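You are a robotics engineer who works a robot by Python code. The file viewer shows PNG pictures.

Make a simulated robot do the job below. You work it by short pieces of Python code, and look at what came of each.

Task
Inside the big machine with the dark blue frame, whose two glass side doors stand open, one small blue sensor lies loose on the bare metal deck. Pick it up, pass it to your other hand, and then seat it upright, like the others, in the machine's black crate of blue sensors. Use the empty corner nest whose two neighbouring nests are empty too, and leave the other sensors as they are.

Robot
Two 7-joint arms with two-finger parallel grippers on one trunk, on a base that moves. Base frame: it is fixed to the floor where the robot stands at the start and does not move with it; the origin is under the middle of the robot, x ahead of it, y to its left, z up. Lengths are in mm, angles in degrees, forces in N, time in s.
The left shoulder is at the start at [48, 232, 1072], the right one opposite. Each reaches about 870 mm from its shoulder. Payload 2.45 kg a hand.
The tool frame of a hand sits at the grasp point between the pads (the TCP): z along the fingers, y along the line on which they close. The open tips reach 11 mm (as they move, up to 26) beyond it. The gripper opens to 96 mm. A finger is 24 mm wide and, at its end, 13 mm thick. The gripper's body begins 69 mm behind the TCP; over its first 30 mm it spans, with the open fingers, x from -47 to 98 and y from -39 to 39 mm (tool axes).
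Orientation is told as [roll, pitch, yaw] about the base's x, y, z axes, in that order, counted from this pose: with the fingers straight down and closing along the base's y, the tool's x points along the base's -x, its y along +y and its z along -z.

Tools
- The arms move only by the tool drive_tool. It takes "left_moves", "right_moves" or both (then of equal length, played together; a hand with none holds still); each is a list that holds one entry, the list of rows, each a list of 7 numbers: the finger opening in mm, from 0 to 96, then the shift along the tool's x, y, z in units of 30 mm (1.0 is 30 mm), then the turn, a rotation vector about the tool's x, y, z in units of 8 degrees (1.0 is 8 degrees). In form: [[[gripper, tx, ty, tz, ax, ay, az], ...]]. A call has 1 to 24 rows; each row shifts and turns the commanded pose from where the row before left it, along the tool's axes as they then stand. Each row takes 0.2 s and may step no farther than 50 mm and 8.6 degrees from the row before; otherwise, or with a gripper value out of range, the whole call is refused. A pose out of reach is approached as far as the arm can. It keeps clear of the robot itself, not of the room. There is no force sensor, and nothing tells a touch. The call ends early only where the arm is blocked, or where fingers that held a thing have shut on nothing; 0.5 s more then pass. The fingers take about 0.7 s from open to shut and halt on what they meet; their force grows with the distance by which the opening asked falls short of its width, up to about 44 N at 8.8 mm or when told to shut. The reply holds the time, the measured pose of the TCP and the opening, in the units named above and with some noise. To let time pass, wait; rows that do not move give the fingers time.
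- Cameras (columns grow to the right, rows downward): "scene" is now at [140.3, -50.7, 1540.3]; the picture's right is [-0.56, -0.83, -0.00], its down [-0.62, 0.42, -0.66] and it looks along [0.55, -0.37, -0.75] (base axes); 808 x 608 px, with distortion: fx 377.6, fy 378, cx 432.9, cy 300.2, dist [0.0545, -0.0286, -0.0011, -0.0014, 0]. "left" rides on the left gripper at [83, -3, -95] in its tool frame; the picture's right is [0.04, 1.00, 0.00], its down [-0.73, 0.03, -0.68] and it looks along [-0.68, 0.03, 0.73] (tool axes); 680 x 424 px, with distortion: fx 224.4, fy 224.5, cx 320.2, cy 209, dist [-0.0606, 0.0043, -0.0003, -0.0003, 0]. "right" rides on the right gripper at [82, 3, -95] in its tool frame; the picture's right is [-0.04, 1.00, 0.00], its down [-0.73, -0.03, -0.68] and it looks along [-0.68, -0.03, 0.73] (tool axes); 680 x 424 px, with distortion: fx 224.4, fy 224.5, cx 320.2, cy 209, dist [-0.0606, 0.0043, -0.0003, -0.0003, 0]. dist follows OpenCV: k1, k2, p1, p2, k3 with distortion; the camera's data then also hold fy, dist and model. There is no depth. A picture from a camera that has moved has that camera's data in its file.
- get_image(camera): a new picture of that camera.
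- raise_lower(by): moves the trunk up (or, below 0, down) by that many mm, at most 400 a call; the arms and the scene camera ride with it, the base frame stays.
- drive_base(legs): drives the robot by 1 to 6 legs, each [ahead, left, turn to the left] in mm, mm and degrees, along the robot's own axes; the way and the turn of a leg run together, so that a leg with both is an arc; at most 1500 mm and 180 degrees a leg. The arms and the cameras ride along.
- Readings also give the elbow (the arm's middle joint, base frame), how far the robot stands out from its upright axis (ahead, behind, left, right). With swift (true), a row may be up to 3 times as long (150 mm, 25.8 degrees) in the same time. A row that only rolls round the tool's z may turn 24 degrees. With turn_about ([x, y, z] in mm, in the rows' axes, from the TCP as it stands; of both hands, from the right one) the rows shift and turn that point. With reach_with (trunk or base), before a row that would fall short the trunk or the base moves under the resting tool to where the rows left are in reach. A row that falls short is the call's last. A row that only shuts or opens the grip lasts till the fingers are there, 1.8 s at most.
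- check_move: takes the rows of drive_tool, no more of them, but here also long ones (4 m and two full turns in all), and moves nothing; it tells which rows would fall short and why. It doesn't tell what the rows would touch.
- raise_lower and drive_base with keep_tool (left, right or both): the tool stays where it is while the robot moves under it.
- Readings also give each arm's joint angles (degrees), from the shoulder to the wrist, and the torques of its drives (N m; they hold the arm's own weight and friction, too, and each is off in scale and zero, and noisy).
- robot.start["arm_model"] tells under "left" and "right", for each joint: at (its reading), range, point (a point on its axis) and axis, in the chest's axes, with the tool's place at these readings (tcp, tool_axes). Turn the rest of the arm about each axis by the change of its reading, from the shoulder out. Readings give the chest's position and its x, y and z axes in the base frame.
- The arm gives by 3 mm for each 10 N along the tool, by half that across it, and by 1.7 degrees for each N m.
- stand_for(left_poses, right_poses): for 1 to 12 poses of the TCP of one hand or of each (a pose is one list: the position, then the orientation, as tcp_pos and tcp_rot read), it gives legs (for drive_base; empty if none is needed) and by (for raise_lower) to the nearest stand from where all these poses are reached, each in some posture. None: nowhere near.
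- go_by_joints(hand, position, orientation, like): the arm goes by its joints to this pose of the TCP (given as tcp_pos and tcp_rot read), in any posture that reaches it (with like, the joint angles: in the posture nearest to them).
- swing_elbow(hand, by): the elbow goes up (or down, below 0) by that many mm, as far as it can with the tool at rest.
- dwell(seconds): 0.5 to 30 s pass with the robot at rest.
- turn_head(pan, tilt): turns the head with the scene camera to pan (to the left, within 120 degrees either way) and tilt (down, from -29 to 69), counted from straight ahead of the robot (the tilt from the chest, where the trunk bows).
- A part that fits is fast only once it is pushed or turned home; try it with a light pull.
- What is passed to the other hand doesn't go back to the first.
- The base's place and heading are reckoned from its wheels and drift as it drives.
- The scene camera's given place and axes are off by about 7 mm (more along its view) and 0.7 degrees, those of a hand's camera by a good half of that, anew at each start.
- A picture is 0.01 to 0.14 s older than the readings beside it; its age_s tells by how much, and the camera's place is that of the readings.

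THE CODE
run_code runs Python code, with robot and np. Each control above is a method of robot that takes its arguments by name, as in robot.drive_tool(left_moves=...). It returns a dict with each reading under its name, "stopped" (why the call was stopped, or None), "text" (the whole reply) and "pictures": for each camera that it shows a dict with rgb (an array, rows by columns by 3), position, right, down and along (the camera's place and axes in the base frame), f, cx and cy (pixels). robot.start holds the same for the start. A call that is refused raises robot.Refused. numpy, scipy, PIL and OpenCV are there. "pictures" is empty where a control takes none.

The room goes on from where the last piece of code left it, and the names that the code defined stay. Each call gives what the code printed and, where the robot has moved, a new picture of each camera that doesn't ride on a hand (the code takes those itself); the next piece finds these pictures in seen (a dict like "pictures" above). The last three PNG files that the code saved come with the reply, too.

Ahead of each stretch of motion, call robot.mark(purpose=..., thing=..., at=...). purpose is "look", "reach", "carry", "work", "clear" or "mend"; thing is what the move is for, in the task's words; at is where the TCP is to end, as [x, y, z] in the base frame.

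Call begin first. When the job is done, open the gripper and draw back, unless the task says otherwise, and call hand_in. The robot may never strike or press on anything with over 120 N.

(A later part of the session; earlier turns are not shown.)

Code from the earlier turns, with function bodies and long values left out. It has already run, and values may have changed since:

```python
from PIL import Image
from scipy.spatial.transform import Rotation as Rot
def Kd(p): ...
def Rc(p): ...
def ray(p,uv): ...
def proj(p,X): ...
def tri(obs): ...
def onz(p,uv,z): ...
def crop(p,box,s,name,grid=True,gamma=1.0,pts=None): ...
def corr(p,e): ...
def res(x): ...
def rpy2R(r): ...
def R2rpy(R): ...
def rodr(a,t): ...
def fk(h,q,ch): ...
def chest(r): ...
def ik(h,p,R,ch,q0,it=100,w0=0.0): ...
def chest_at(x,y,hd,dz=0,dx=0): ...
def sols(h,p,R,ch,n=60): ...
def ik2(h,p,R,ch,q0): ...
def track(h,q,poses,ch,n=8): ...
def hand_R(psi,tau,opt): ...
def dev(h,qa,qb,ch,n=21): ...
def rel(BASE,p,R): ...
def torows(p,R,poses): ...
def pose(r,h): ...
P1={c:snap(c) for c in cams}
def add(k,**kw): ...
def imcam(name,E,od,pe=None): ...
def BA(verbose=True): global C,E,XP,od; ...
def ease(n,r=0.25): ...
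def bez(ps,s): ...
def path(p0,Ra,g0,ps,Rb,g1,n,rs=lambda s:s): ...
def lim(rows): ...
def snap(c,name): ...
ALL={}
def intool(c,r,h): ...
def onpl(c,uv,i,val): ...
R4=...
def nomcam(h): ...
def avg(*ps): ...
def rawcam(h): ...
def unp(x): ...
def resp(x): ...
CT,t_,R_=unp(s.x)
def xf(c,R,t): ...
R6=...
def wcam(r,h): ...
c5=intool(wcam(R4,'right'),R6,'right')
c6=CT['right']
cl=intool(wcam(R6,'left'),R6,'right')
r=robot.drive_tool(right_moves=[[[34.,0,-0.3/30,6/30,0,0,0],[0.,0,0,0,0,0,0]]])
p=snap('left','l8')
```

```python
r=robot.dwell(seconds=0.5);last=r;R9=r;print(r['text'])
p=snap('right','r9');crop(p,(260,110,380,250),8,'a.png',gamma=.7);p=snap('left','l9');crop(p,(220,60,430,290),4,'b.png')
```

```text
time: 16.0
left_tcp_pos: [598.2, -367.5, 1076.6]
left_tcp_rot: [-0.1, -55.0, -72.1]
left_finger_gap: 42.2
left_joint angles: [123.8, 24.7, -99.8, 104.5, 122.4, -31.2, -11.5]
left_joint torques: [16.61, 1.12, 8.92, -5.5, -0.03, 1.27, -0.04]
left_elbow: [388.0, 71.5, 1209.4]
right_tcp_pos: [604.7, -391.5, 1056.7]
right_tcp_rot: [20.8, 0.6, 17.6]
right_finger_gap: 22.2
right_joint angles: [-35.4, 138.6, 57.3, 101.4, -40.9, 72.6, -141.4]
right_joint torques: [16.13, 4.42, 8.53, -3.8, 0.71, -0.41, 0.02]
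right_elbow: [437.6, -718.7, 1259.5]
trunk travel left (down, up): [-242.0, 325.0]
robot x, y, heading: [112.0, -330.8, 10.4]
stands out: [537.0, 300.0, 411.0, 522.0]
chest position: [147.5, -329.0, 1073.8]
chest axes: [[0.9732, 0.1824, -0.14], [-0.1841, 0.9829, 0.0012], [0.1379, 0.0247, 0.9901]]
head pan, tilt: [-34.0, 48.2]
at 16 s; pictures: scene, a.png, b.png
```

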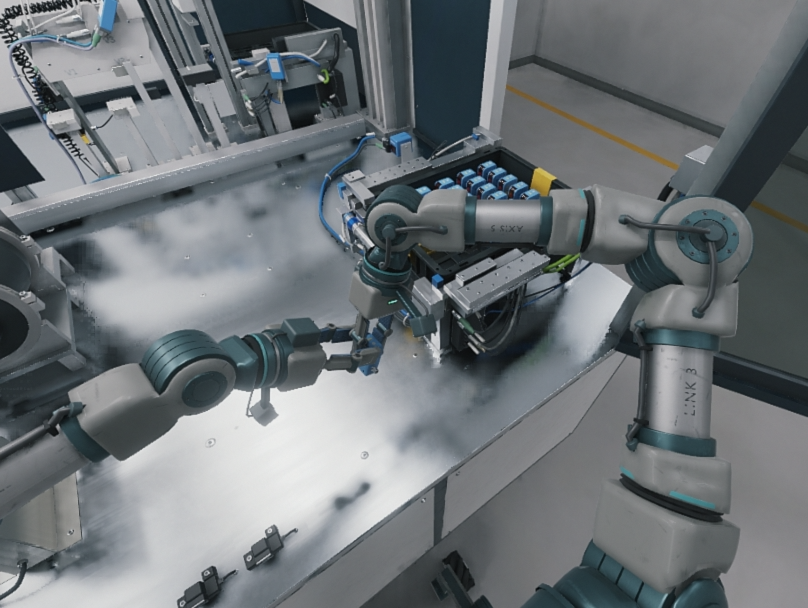

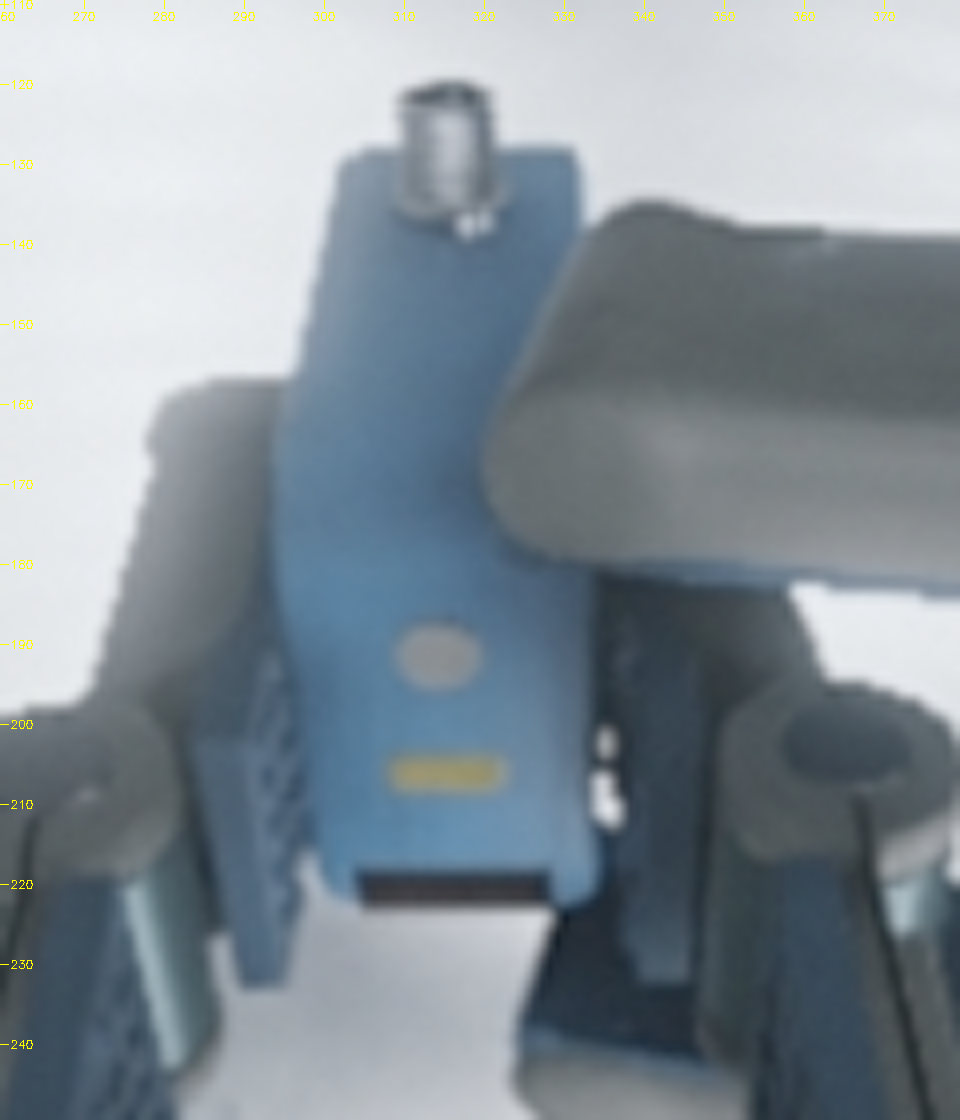

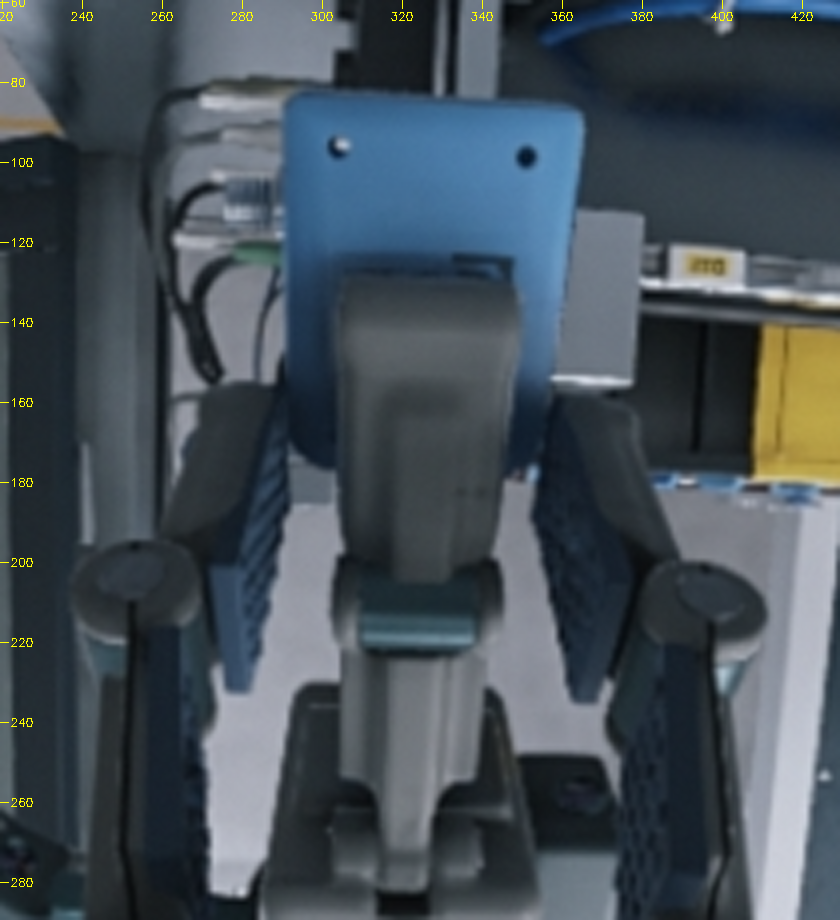

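```python
p0,Ra=pose(last,'left');tgt=p0-120*Ra[:,2]
rows=[[70.,0,0,0,0,0,0]]+torows(p0,Ra,path(p0,Ra,70,[tgt],Ra,70,5))
robot.mark(purpose='clear',thing='small blue sensor (left hand lets go)',at=tgt.round().tolist())
r=robot.drive_tool(left_moves=[rows]);last=r;R10=r;print(r['text'])
p=snap('right','r10');crop(p,(260,110,380,250),8,'a.png',gamma=.7);Image.fromarray(p['rgb']).save('c.png');p=snap('left','l10');crop(p,(280,30,380,150),9,'b.png');snap('scene','s10')
```

```text
time: 18.9
left_tcp_pos: [569.0, -274.0, 1149.5]
left_tcp_rot: [-0.2, -55.0, -72.1]
left_finger_gap: 69.2
left_joint angles: [127.1, 39.2, -92.3, 107.3, 131.8, -45.3, -18.6]
left_joint torques: [14.96, -0.51, 8.21, -5.0, 0.07, 1.23, -0.03]
left_elbow: [327.6, 138.4, 1210.0]
right_tcp_pos: [605.3, -390.9, 1057.3]
right_tcp_rot: [20.7, 0.6, 17.6]
right_finger_gap: 22.2
right_joint angles: [-35.5, 138.6, 57.3, 101.4, -40.9, 72.6, -141.4]
right_joint torques: [16.4, 3.36, 8.16, -4.02, 0.39, -0.32, 0.03]
right_elbow: [436.0, -721.3, 1261.8]
left joints allow a turn about the tool's z of: [170.0, -210.0]
trunk travel left (down, up): [-242.0, 325.0]
robot x, y, heading: [112.0, -330.9, 10.4]
stands out: [537.0, 301.0, 490.0, 521.0]
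chest position: [148.2, -327.4, 1073.6]
chest axes: [[0.9733, 0.1824, -0.1395], [-0.1841, 0.9829, 0.0005], [0.1372, 0.0252, 0.9902]]
head pan, tilt: [-34.0, 48.2]
at 19 s; pictures: scene, a.png, c.png, b.png
```

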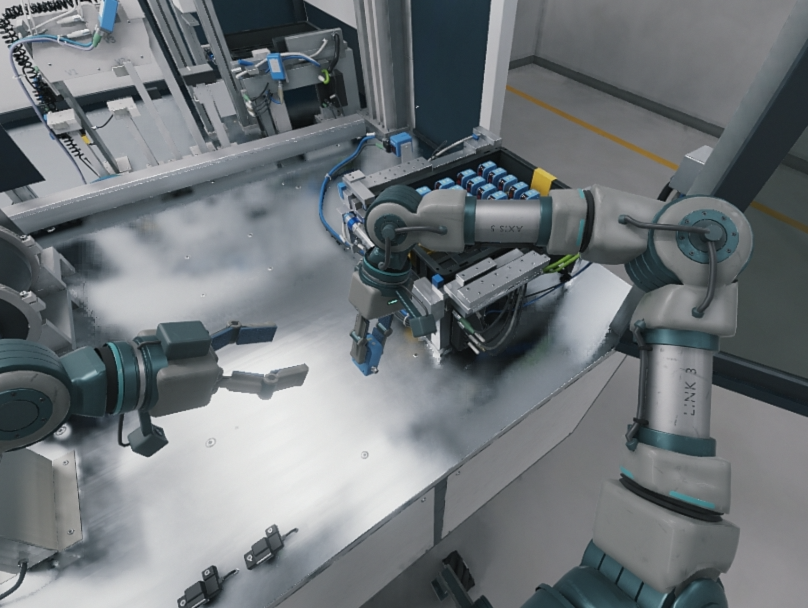

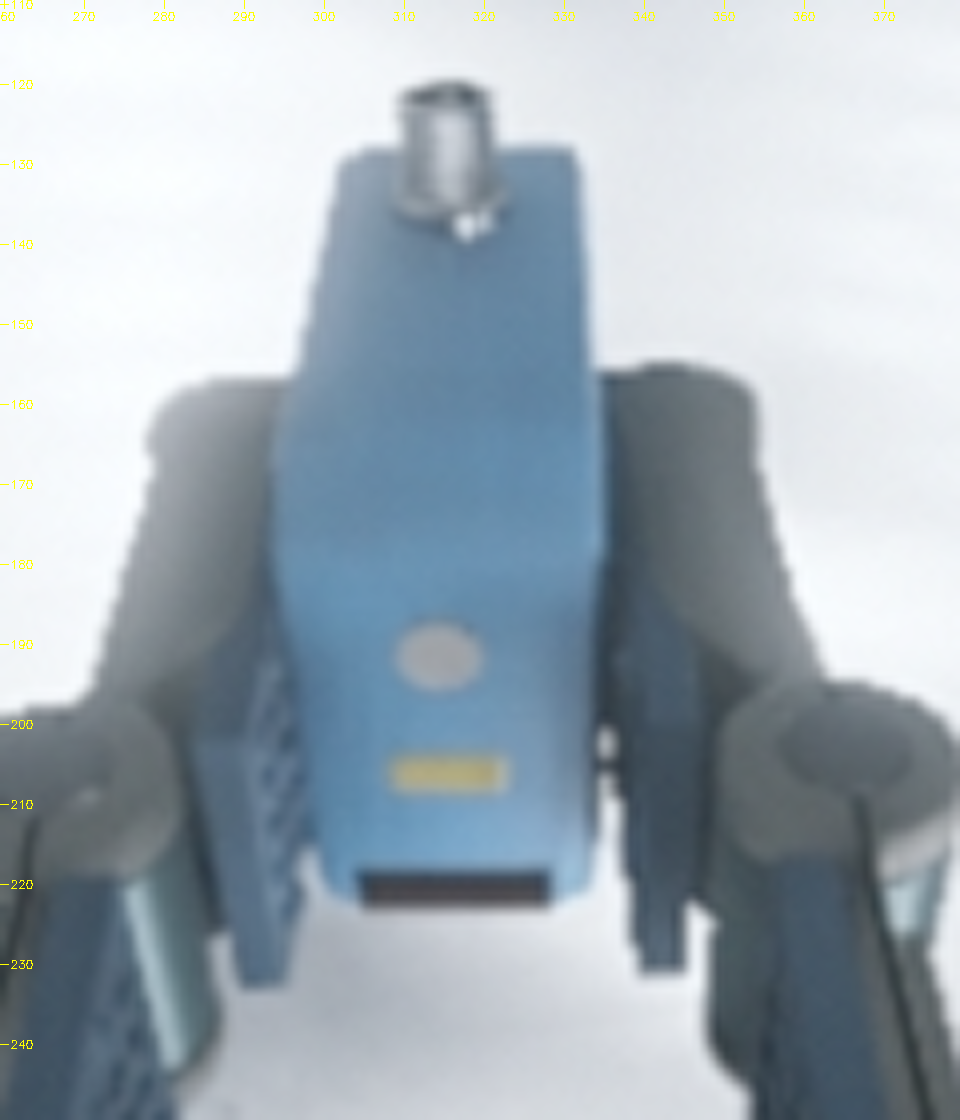

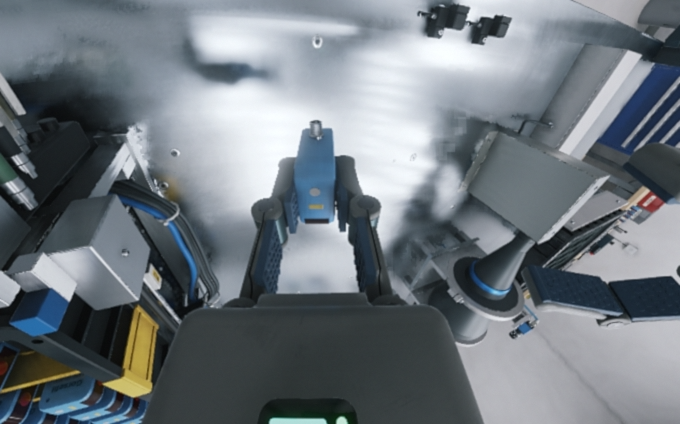

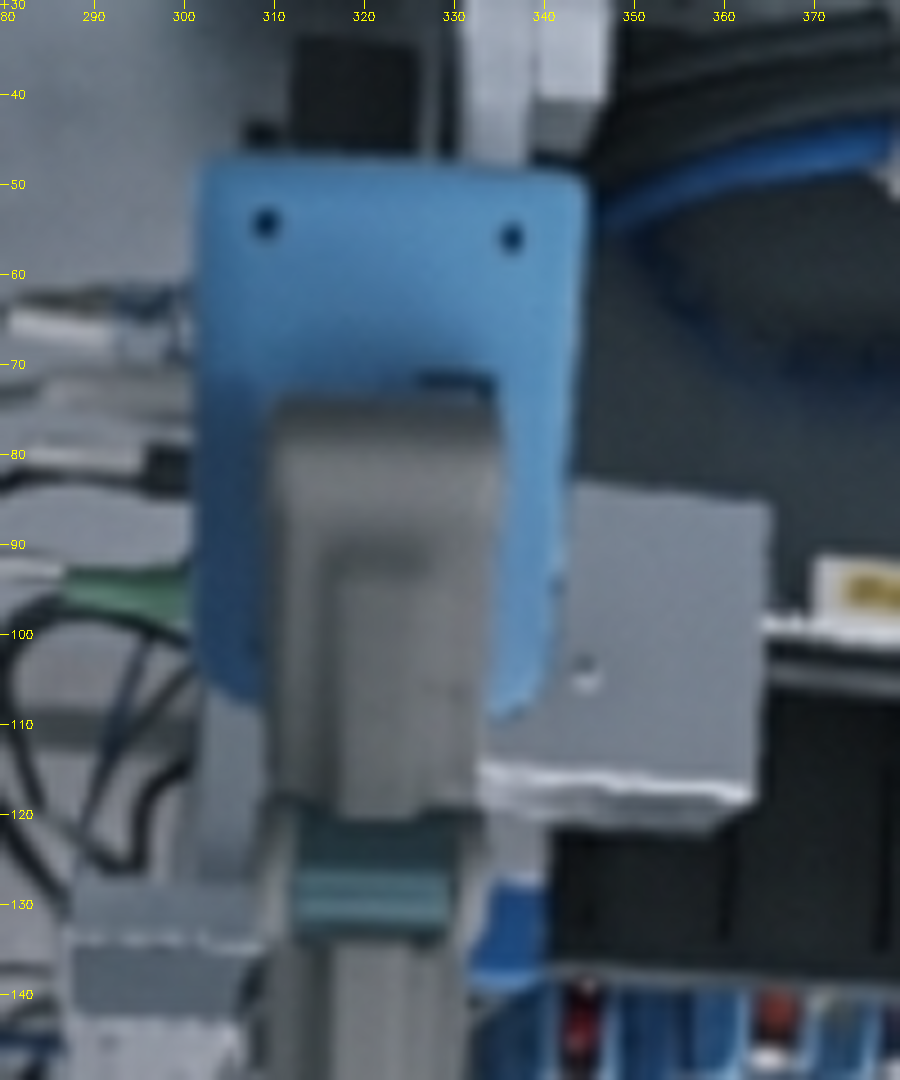

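```python
print(tri([(C['s1'],(448,257.7)),(C['l1'],(126,154.3))]),tri([(C['s1'],(472.5,246.3)),(C['l1'],(97.5,154))]))
for uv in [(448,257.7),(437,262.7),(455,262.3),(472.5,246.3),(458,253.3),(480,251),(538.5,214.3)]:print('s',uv,onz(C['s1'],uv,1016))
for uv in [(120.3,142.5),(126,154.3),(90.5,142.3),(97.5,154),(115,154),(105,140.2),(75.7,140.5),(48,141),(21.3,141)]:print('l',uv,onz(C['l1'],uv,1016))
cl=intool(wcam(R10,'left'),R10,'right')
print([onpl(cl,uv,1,10.5) for uv in [(309.2,54.3),(336.4,56),(301.2,52),(301,100),(345,54),(341.5,100),(323,47.7)]])
cl=intool(wcam(R9,'left'),R9,'right')
print([onpl(cl,uv,1,10.5) for uv in [(304.3,96.2),(351.2,98.8),(303.9,168.2),(328,84.5)]])
crop(avg(P1['scene']),(410,215,510,290),12,'a.png',gamma=.5)
```

```text
(array([ 763.3, -602.6, 1016.7]), [0.3, 0.3]) (array([ 776.2, -664.1, 1014.6]), [0.3, 0.3])
s (448, 257.7) [ 763.6 -602.8 1016. ]
s (437, 262.7) [ 759.2 -576.9 1016. ]
s (455, 262.3) [ 746.1 -609.8 1016. ]
s (472.5, 246.3) [ 774.4 -663.1 1016. ]
s (458, 253.3) [ 767.2 -626.6 1016. ]
s (480, 251) [ 755.6 -670.4 1016. ]
s (538.5, 214.3) [ 810.3 -846.  1016. ]
l (120.3, 142.5) [ 739.3 -606.3 1016. ]
l (126, 154.3) [ 764.1 -603.5 1016. ]
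l (90.5, 142.3) [ 750.6 -666.7 1016. ]
l (97.5, 154) [ 775.4 -663.1 1016. ]
l (115, 154) [ 768.  -626.1 1016. ]
l (105, 140.2) [ 740.2 -635.2 1016. ]
l (75.7, 140.5) [ 752.4 -695.9 1016. ]
l (48, 141) [ 764.7 -756.5 1016. ]
l (21.3, 141) [ 775.7 -817.1 1016. ]
[array([13.9, 10.5, 43. ]), array([-12. ,  10.5,  42.6]), array([21.4, 10.5, 44.6]), array([21.4, 10.5,  2.4]), array([-20.1,  10.5,  44.7]), array([-19.9,  10.5,   4. ]), array([ 1. , 10.5, 48.9])]
[array([11.3, 10.5, 41.3]), array([-14.3,  10.5,  41. ]), array([11.2, 10.5,  0.7]), array([-1.2, 10.5, 47.5])]
at 19 s; pictures: a.png
```

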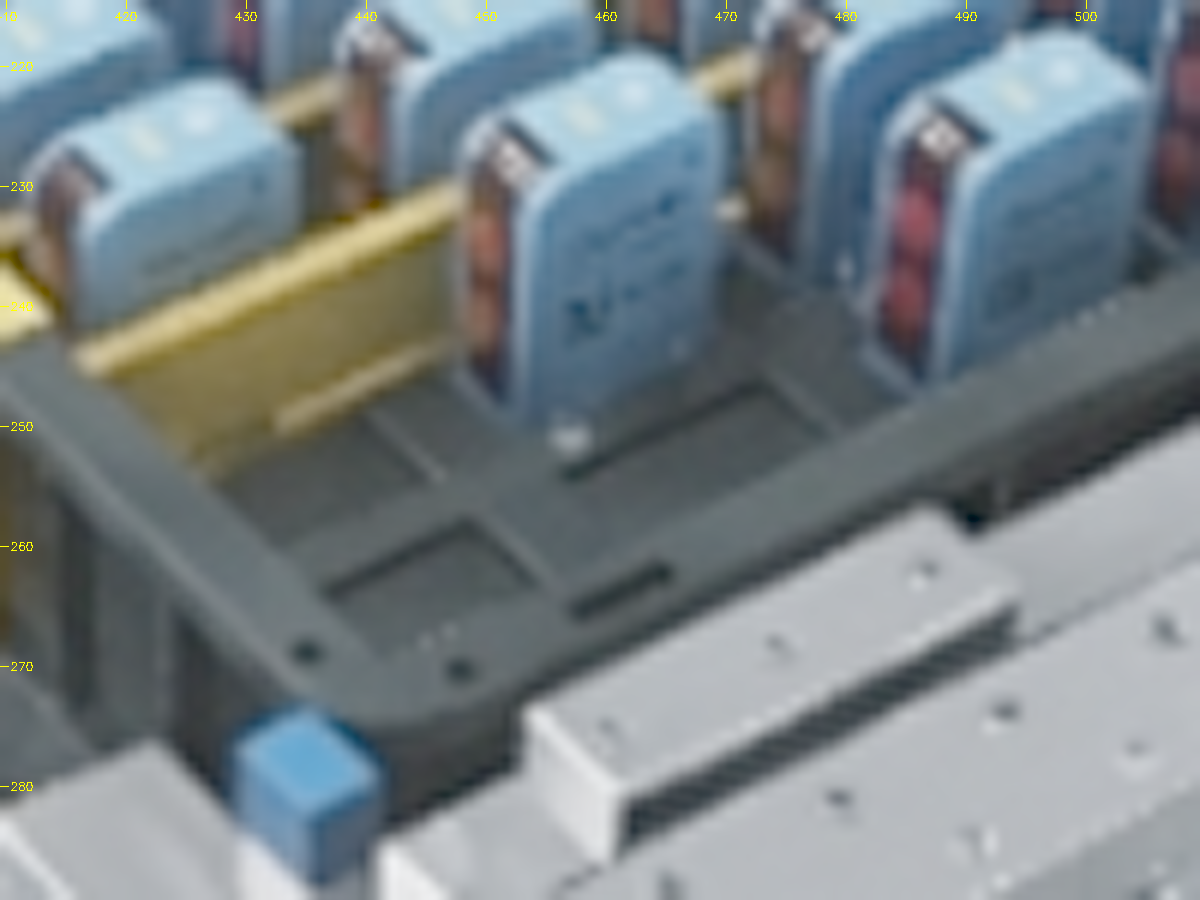

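```python
p0,Ra=pose(last,'right');r0=np.array(last['right_tcp_rot'])
N=38;ss=ease(N,0.1)
ctrl=[p0,[610,-410,1150],[690,-520,1165],[747.2,-583.1,1150],[747.2,-583.1,1120]]
ps=[]
for s in ss:
    k=max(0,1-s/0.45)
    tilt=Rot.from_matrix(Ra@rpy2R([0,0,r0[2]]).T).as_rotvec()*k
    ps.append((bez(ctrl,s),Rot.from_rotvec(tilt).as_matrix()@rpy2R([0,0,r0[2]+(101.1-360-r0[2])*s]),0.))
rowsC=torows(p0,Ra,ps);print(lim(rowsC));print([p.round().tolist() for p,_,_ in ps[::3]])
c=robot.check_move(right_moves=[torows(p0,Ra,ps[1::2])])['text'];print(c)
if 'every row' in c and lim(rowsC)[1]<8.6:
    robot.mark(purpose='carry',thing='small blue sensor to the empty corner nest',at=[747,-583,1061])
    r=robot.drive_tool(right_moves=[rowsC[:20]]);last=r;R11=r;print(r['text'])
    p=snap('right','r11');Image.fromarray(p['rgb']).save('a.png');crop(p,(260,110,380,250),5,'b.png',gamma=.7);p=snap('left','l11');Image.fromarray(p['rgb']).save('c.png')
```

```text
(np.float64(10.2), np.float64(7.9))
[[605.0, -392.0, 1060.0], [609.0, -399.0, 1082.0], [618.0, -415.0, 1105.0], [631.0, -435.0, 1123.0], [647.0, -457.0, 1135.0], [665.0, -481.0, 1144.0], [683.0, -504.0, 1148.0], [700.0, -526.0, 1149.0], [716.0, -546.0, 1147.0], [729.0, -562.0, 1143.0], [739.0, -574.0, 1137.0], [745.0, -581.0, 1128.0], [747.0, -583.0, 1121.0]]
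every row is in reach
time: 23.3
left_tcp_pos: [568.8, -274.1, 1149.8]
left_tcp_rot: [-0.4, -55.0, -72.0]
left_finger_gap: 69.2
left_joint angles: [127.1, 39.2, -92.3, 107.3, 131.9, -45.3, -18.5]
left_joint torques: [15.51, -0.06, 8.5, -5.16, 0.25, 1.07, -0.07]
left_elbow: [327.6, 138.4, 1210.0]
right_tcp_pos: [688.3, -511.2, 1150.2]
right_tcp_rot: [0.3, 0.3, -128.1]
right_finger_gap: 22.2
right_joint angles: [-29.0, 145.0, 50.9, 76.1, -49.9, 97.3, -12.4]
right_joint torques: [17.96, 5.38, 6.71, -4.27, -0.11, -0.15, -0.03]
right_elbow: [426.3, -690.5, 1297.0]
right joints allow a turn about the tool's z of: [180.0, -170.0]
trunk travel left (down, up): [-242.0, 325.0]
robot x, y, heading: [112.0, -330.8, 10.4]
stands out: [621.0, 301.0, 490.0, 492.0]
chest position: [148.4, -327.6, 1073.7]
chest axes: [[0.9733, 0.1824, -0.1396], [-0.1841, 0.9829, 0.0006], [0.1373, 0.0251, 0.9902]]
head pan, tilt: [-34.0, 48.2]
at 23 s; pictures: scene, a.png, b.png, c.png
```

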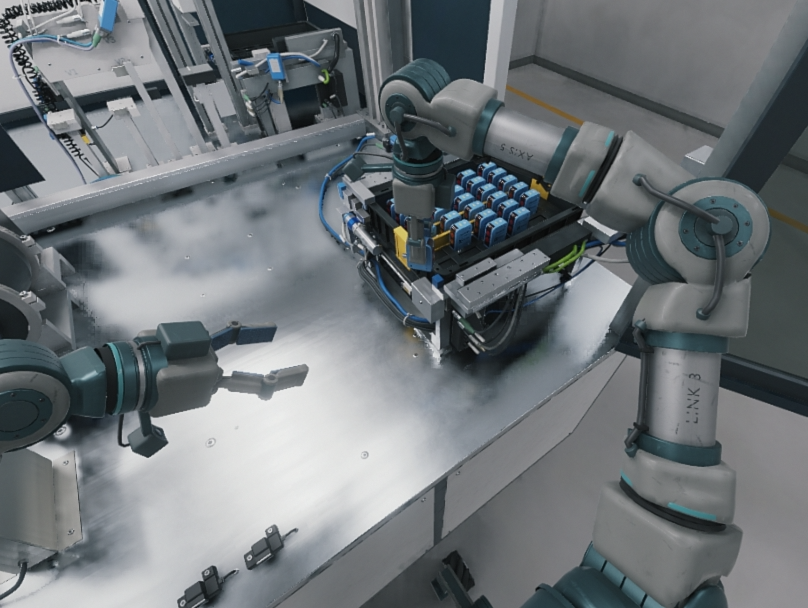

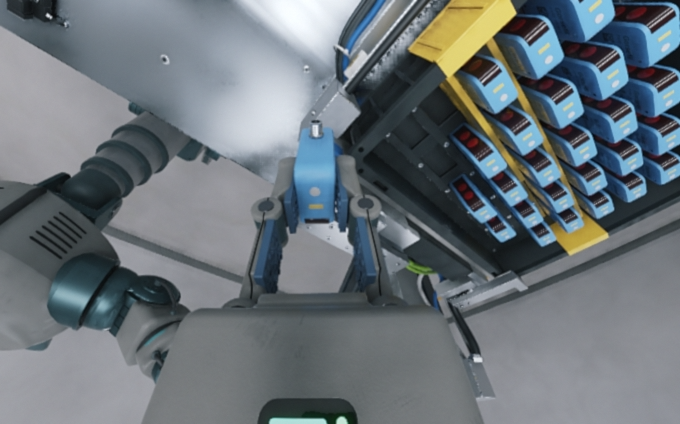

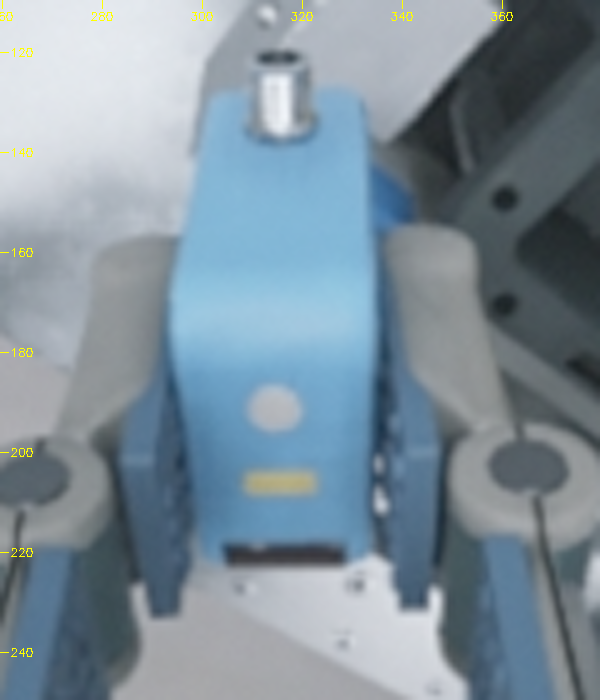

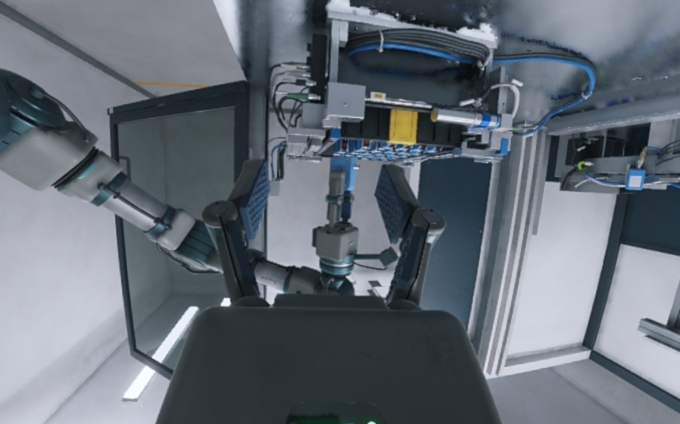

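```python
for i in range(3):snap('right',f'r11_{i}')
c=robot.check_move(right_moves=[rowsC[20:]])['text'];print(c)
if 'every row' in c:
    r=robot.drive_tool(right_moves=[rowsC[20:]]);last=r;R12=r;print(r['text'])
    p=avg(*[snap('right','r12') for i in range(4)]);ALL['r12']=p;Image.fromarray(p['rgb']).save('a.png');crop(p,(220,0,400,170),7,'b.png',gamma=.55);snap('left','l12');snap('scene','s12')
    ALL['r11']=avg(ALL['r11'],*[ALL[f'r11_{i}'] for i in range(3)]);crop(ALL['r11'],(340,70,520,240),7,'c.png',gamma=.5)
```

```text
every row is in reach
time: 27.2
left_tcp_pos: [569.0, -273.8, 1150.6]
left_tcp_rot: [-0.2, -54.9, -72.0]
left_finger_gap: 69.2
left_joint angles: [127.2, 39.2, -92.3, 107.3, 131.9, -45.3, -18.5]
left_joint torques: [14.87, -0.72, 7.97, -5.12, 0.14, 1.19, -0.02]
left_elbow: [327.6, 138.4, 1210.0]
right_tcp_pos: [747.2, -583.8, 1120.7]
right_tcp_rot: [0.0, -0.3, 101.3]
right_finger_gap: 22.2
right_joint angles: [-33.7, 145.4, 42.3, 62.2, -49.8, 95.9, 102.4]
right_joint torques: [18.55, 6.12, 6.17, -4.7, -0.01, -0.09, -0.01]
right_elbow: [441.2, -689.0, 1278.1]
right joints allow a turn about the tool's z of: [70.0, -280.0]
trunk travel left (down, up): [-242.0, 325.0]
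robot x, y, heading: [112.0, -330.8, 10.4]
stands out: [621.0, 300.0, 490.0, 490.0]
chest position: [148.5, -327.8, 1073.4]
chest axes: [[0.9732, 0.1824, -0.14], [-0.1841, 0.9829, 0.0009], [0.1377, 0.0249, 0.9902]]
head pan, tilt: [-34.0, 48.2]
at 27 s; pictures: scene, a.png, b.png, c.png
```

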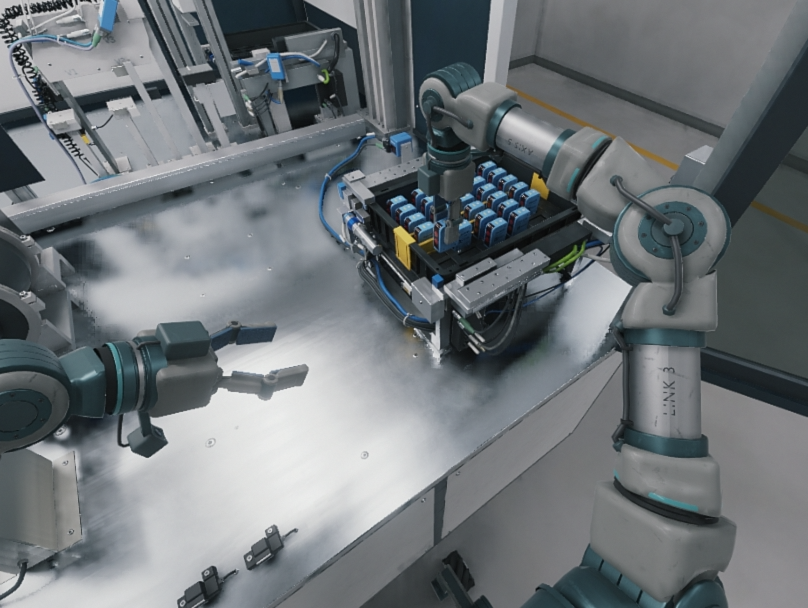

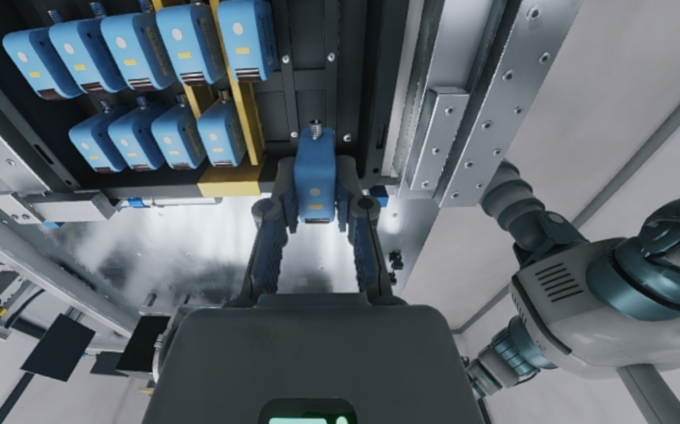

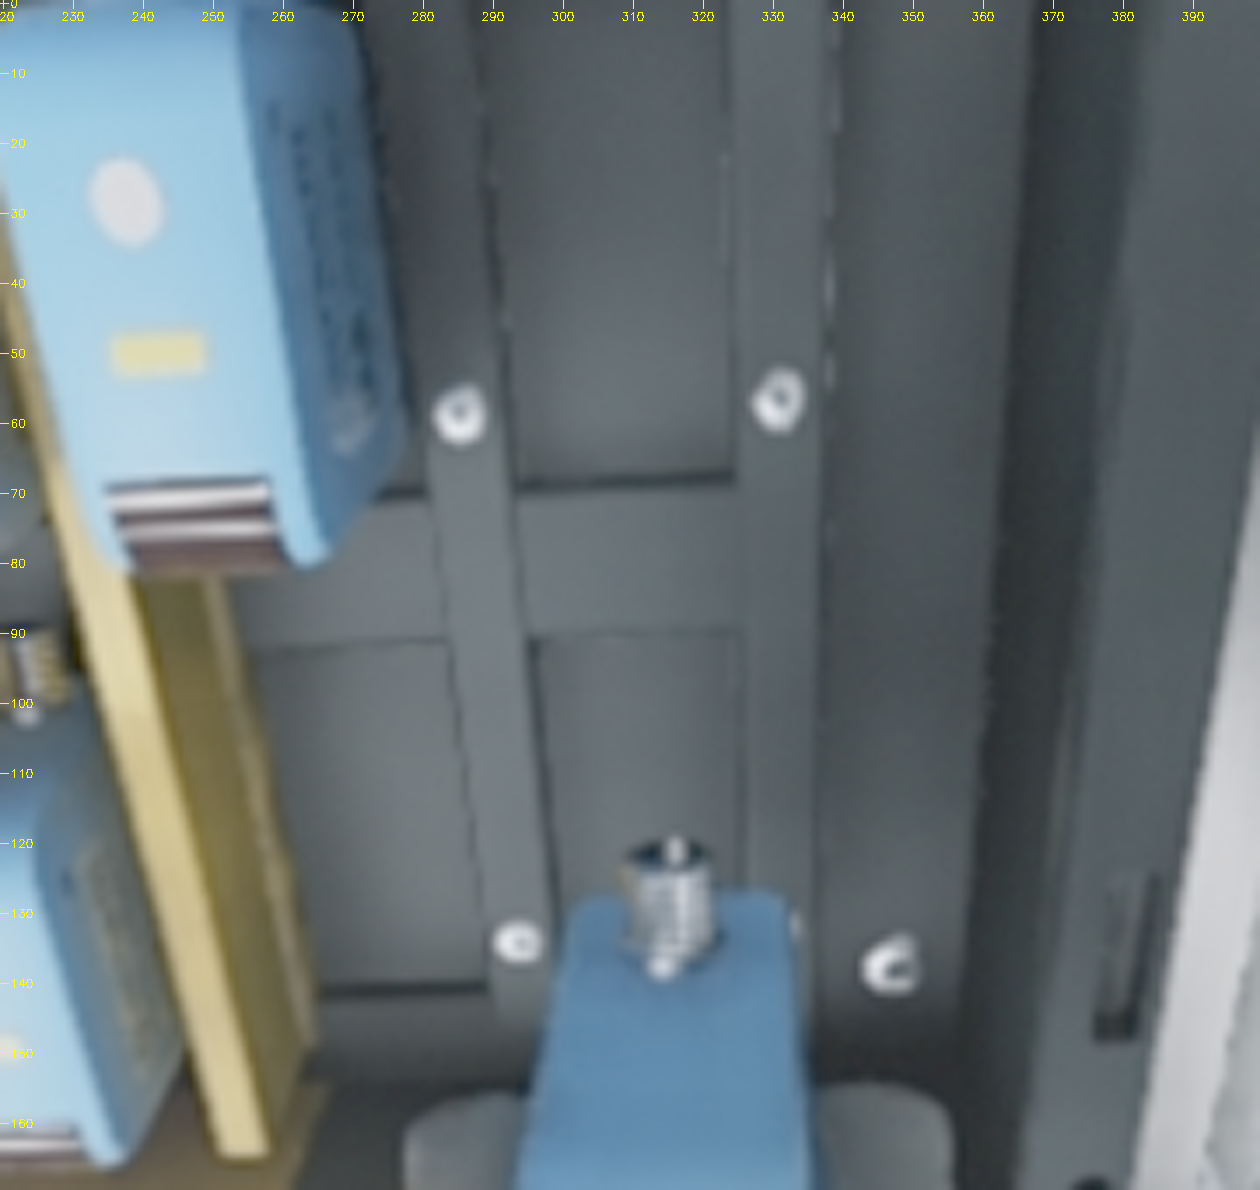

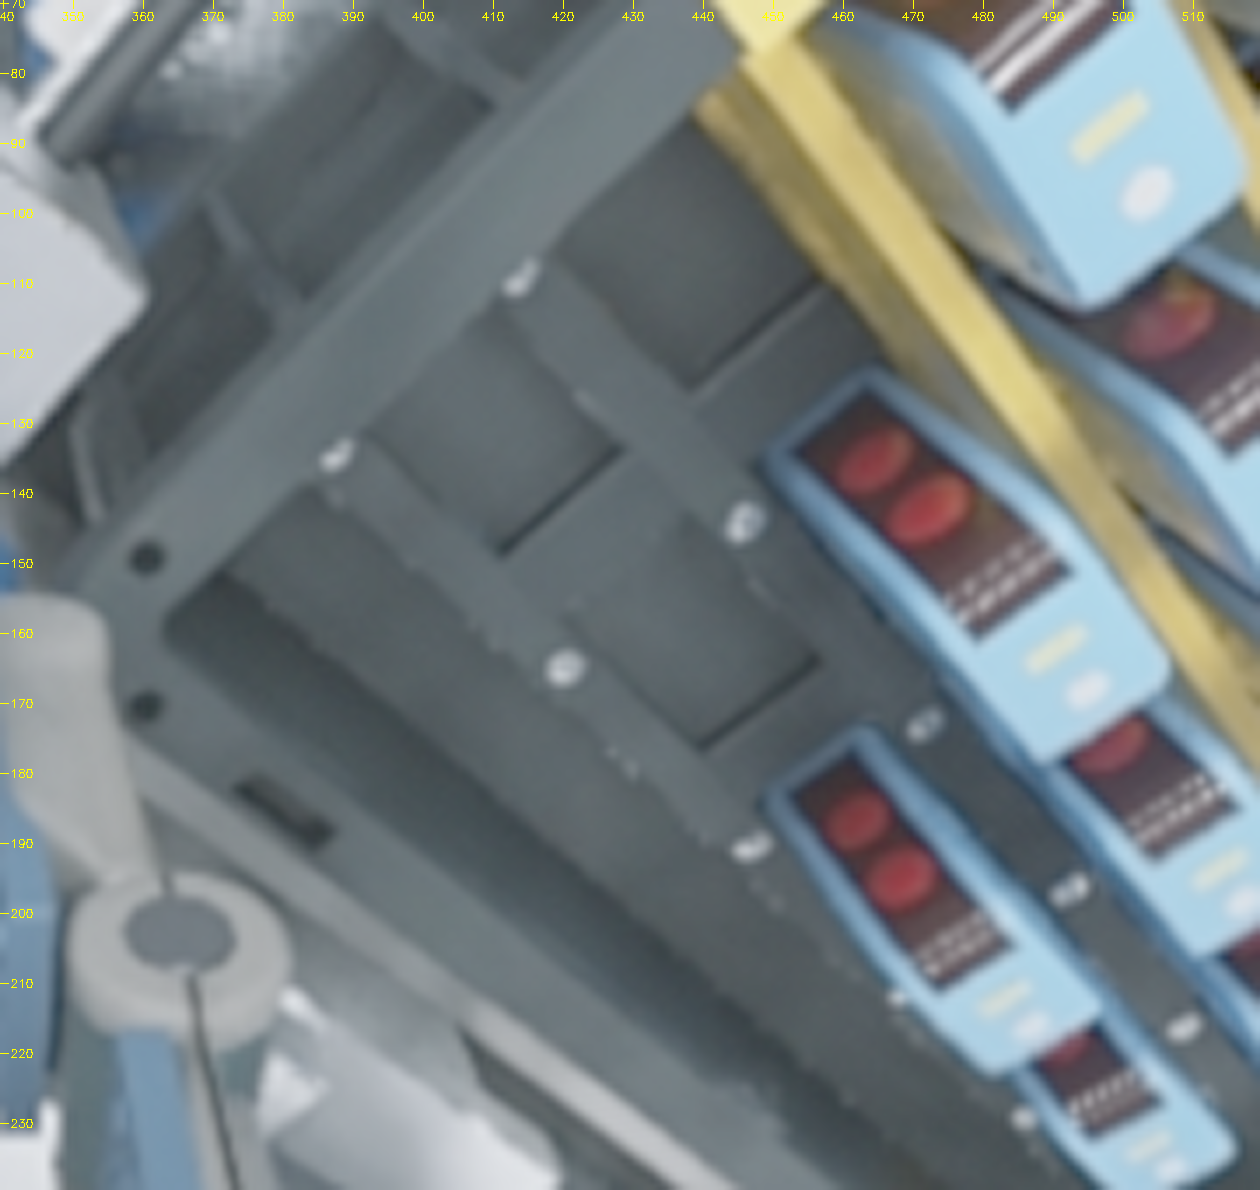

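```python
c11=intool(wcam(R11,'right'),R12,'right');c12=CT['right']
F={'pin14':((446,144.3),(285.3,58.7)),'pin15':((420.3,165),(330.8,56.7)),'pk_bf':((429,133.8),(294.7,90.6)),'pk_bn':((411,149.3),(325.8,89.4)),'p04':((438.3,126),(283.7,91)),
 'knob14':((495,168),(237.7,28.4)),'yel14':((490.5,162.3),(242.2,50)),'slot':((380,185.3),(380.5,136))}
for k,(a,b) in F.items():print(k,tri([(c11,a),(c12,b)]))
for zz in(102,104,106):
    print(zz,[onpl(c12,uv,2,zz)[:2].tolist() for uv in [(294.7,90.6),(325.8,89.4),(298.2,128),(326.5,125),(293,70.3),(324.8,68.9),(289.3,20),(324,20),(283.7,91),(289.3,141.7),(266,142.5)]])
print('held bottom back',[onpl(c12,uv,0,xx) for xx in(20,21,22) for uv in[(301.7,129),(332,127.8)]])
crop(ALL['r12'],(150,0,290,180),7,'a.png',gamma=.7);crop(ALL['s12'],(405,195,515,285),10,'b.png',gamma=.7);crop(ALL['l12'],(330,120,430,230),10,'c.png',gamma=.7)
```

```text
pin14 (array([ 54.2, -22.7, 106.6]), [0.3, 0.3])
pin15 (array([ 54. ,  12.8, 106.9]), [0.3, 0.3])
pk_bf (array([ 29.6, -17.8, 109.4]), [0.1, 0.1])
pk_bn (array([ 29.5,   8. , 109.9]), [0.8, 0.8])
p04 (array([ 29.9, -28.5, 109.5]), [1.1, 1.1])
knob14 (array([ 76.9, -40.6,  56.3]), [0.3, 0.3])
yel14 (array([ 66.5, -40.5,  56.3]), [0.3, 0.3])
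slot (array([ 6.4, 48.6, 63.6]), [0.0, 0.0])
102 [[31.5, -17.1], [31.3, 8.6], [-0.5, -17.4], [1.2, 8.5], [46.5, -16.8], [46.4, 8.1], [78.5, -15.9], [77.5, 8.4], [31.6, -26.2], [-13.5, -27.3], [-13.2, -49.7]]
104 [[31.0, -17.3], [30.8, 8.6], [-1.3, -17.6], [0.4, 8.5], [46.2, -17.1], [46.1, 8.2], [78.5, -16.1], [77.4, 8.5], [31.1, -26.6], [-14.4, -27.6], [-14.1, -50.2]]
106 [[30.5, -17.6], [30.3, 8.6], [-2.1, -17.9], [-0.4, 8.6], [45.8, -17.3], [45.7, 8.2], [78.5, -16.3], [77.4, 8.5], [30.6, -26.9], [-15.4, -27.9], [-15.1, -50.7]]
held bottom back [array([20. , -9.3, 49.3]), array([20. , 11.1, 49.2]), array([21. , -9.1, 46.8]), array([21. , 11. , 46.8]), array([22. , -8.9, 44.4]), array([22. , 10.9, 44.3])]
at 27 s; pictures: a.png, b.png, c.png
```

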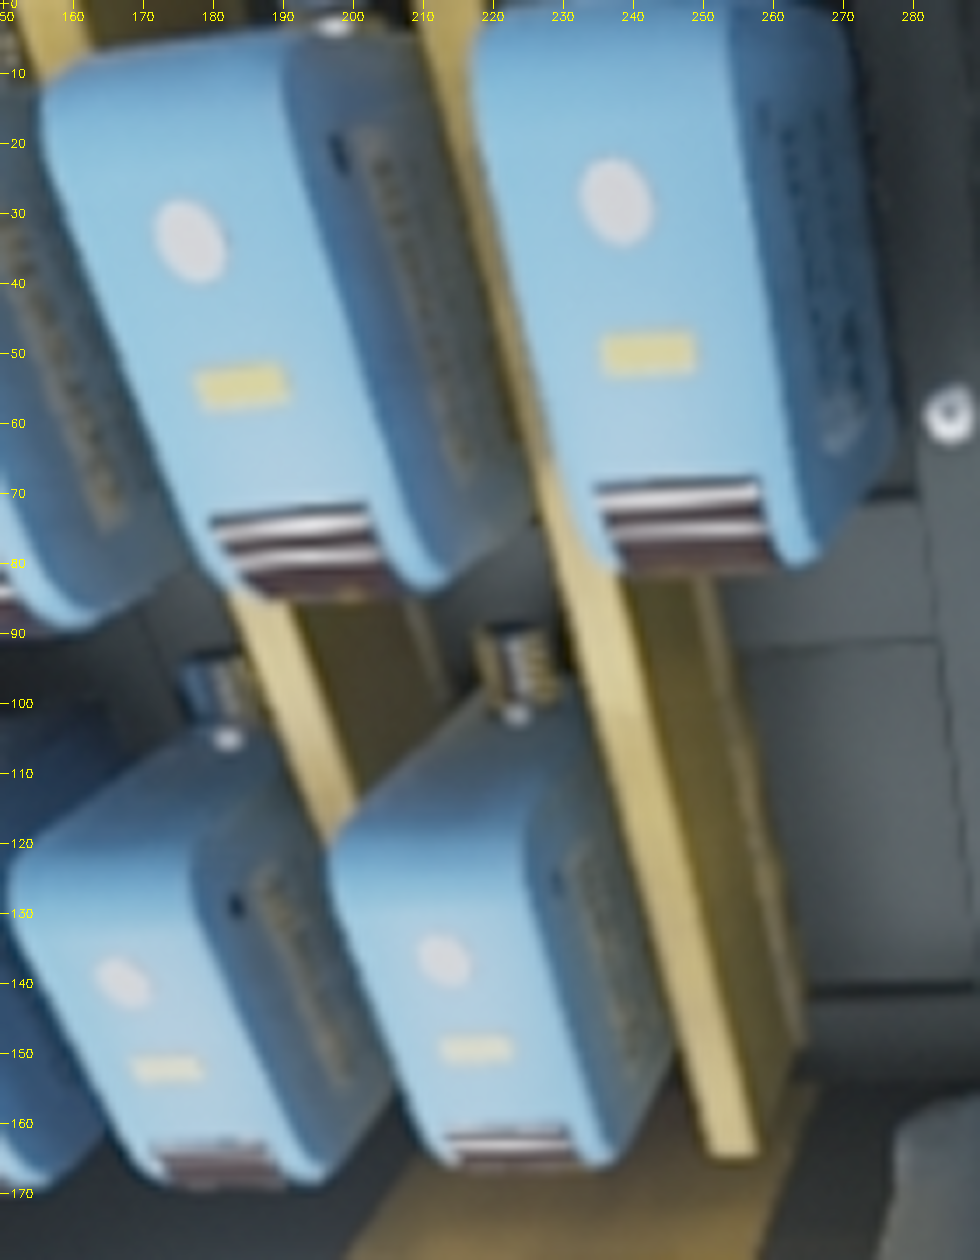

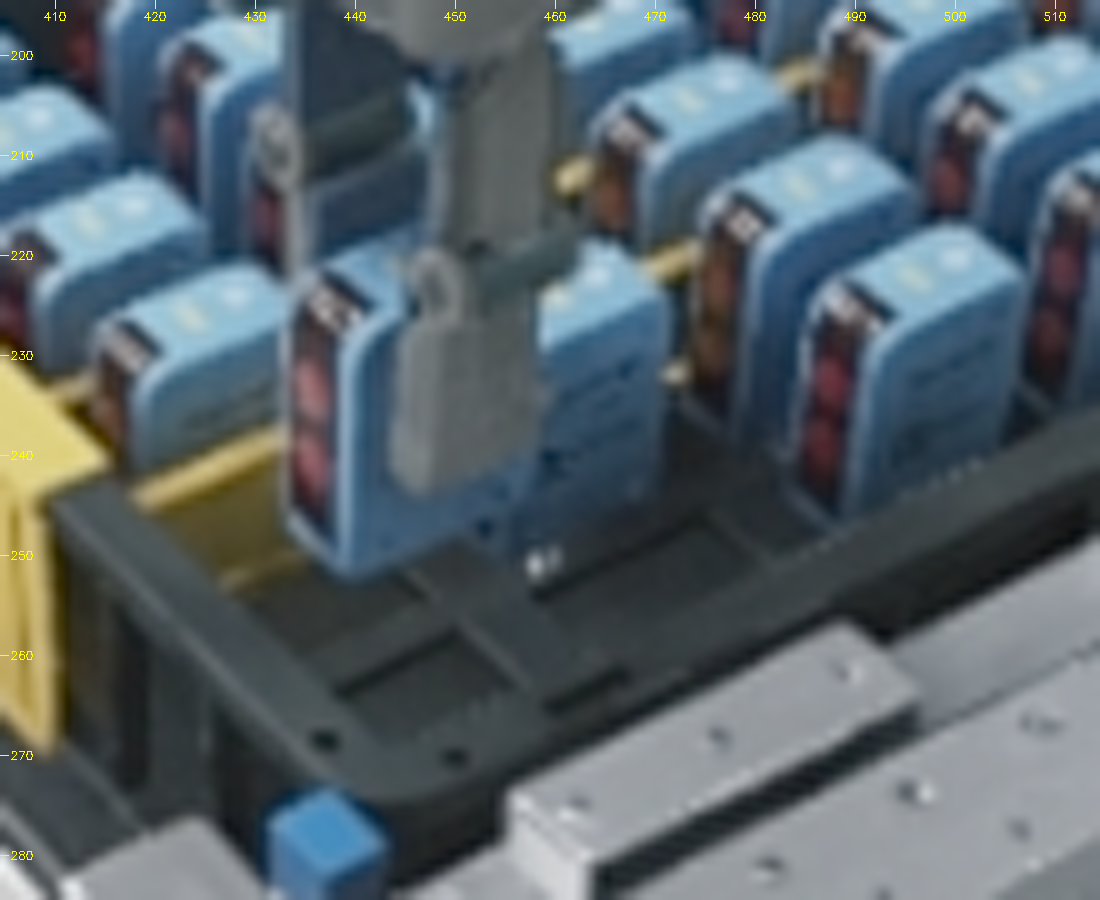

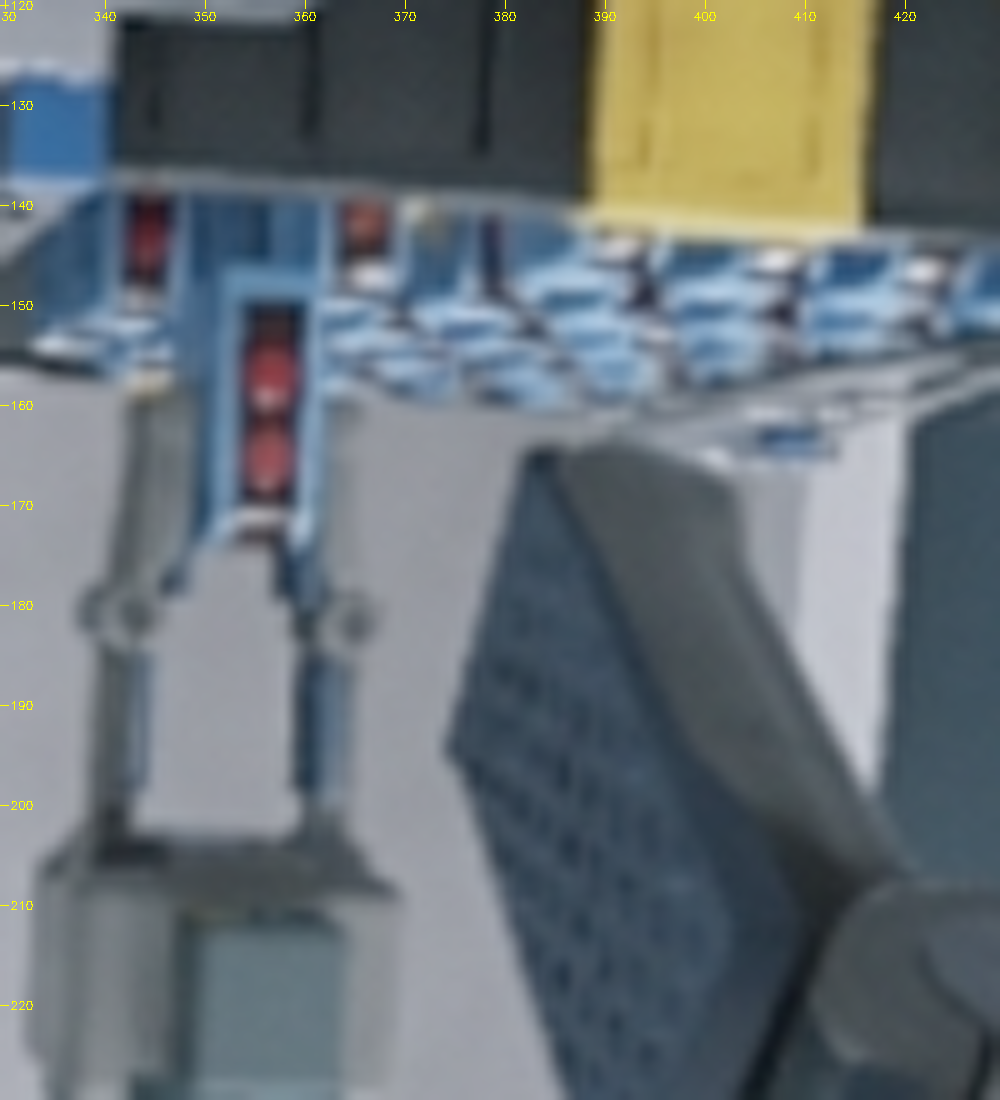

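```python
bot=np.array([0,0.9,48.]);Rn=Rot.from_rotvec(np.radians([1.0,0,0.4])).as_matrix()
pk=np.array([7.3,-4.6,107.]);pt=pk-[0,0,11]-Rn@bot
rows=torows(np.zeros(3),np.eye(3),path(np.zeros(3),np.eye(3),0,[pt*[1,1,.3],pt],Rn,0,5))
print(pt,lim(rows))
r=robot.drive_tool(right_moves=[rows]);last=r;R13=r;print(r['text'])
p=avg(*[snap('right','r13') for i in range(4)]);ALL['r13']=p;Image.fromarray(p['rgb']).save('a.png');crop(p,(240,50,390,190),8,'b.png',gamma=.55);crop(p,(110,10,270,230),5,'c.png',gamma=.8);snap('left','l13');snap('scene','s13')
```

```text
[ 7.30335857 -4.66213229 47.99160356] (np.float64(14.0), np.float64(0.3))
time: 28.6
left_tcp_pos: [569.1, -274.0, 1150.5]
left_tcp_rot: [-0.2, -54.9, -72.0]
left_finger_gap: 69.2
left_joint angles: [127.2, 39.2, -92.3, 107.3, 131.9, -45.3, -18.4]
left_joint torques: [15.31, -0.29, 8.02, -5.24, 0.15, 1.17, -0.02]
left_elbow: [327.6, 138.4, 1210.0]
right_tcp_pos: [753.5, -589.4, 1070.8]
right_tcp_rot: [-1.1, -0.3, 100.9]
right_finger_gap: 22.2
right_joint angles: [-37.0, 140.7, 44.9, 68.9, -54.9, 90.3, 106.1]
right_joint torques: [19.01, 5.8, 6.94, -4.2, -0.01, -0.06, -0.03]
right_elbow: [450.0, -711.2, 1256.0]
right joints allow a turn about the tool's z of: [70.0, -280.0]
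trunk travel left (down, up): [-242.0, 325.0]
robot x, y, heading: [112.0, -330.8, 10.4]
stands out: [625.0, 300.0, 489.0, 513.0]
chest position: [148.1, -327.9, 1074.6]
chest axes: [[0.9732, 0.1824, -0.1403], [-0.1841, 0.9829, 0.0011], [0.1381, 0.0247, 0.9901]]
head pan, tilt: [-34.0, 48.2]
at 29 s; pictures: scene, a.png, b.png, c.png
```

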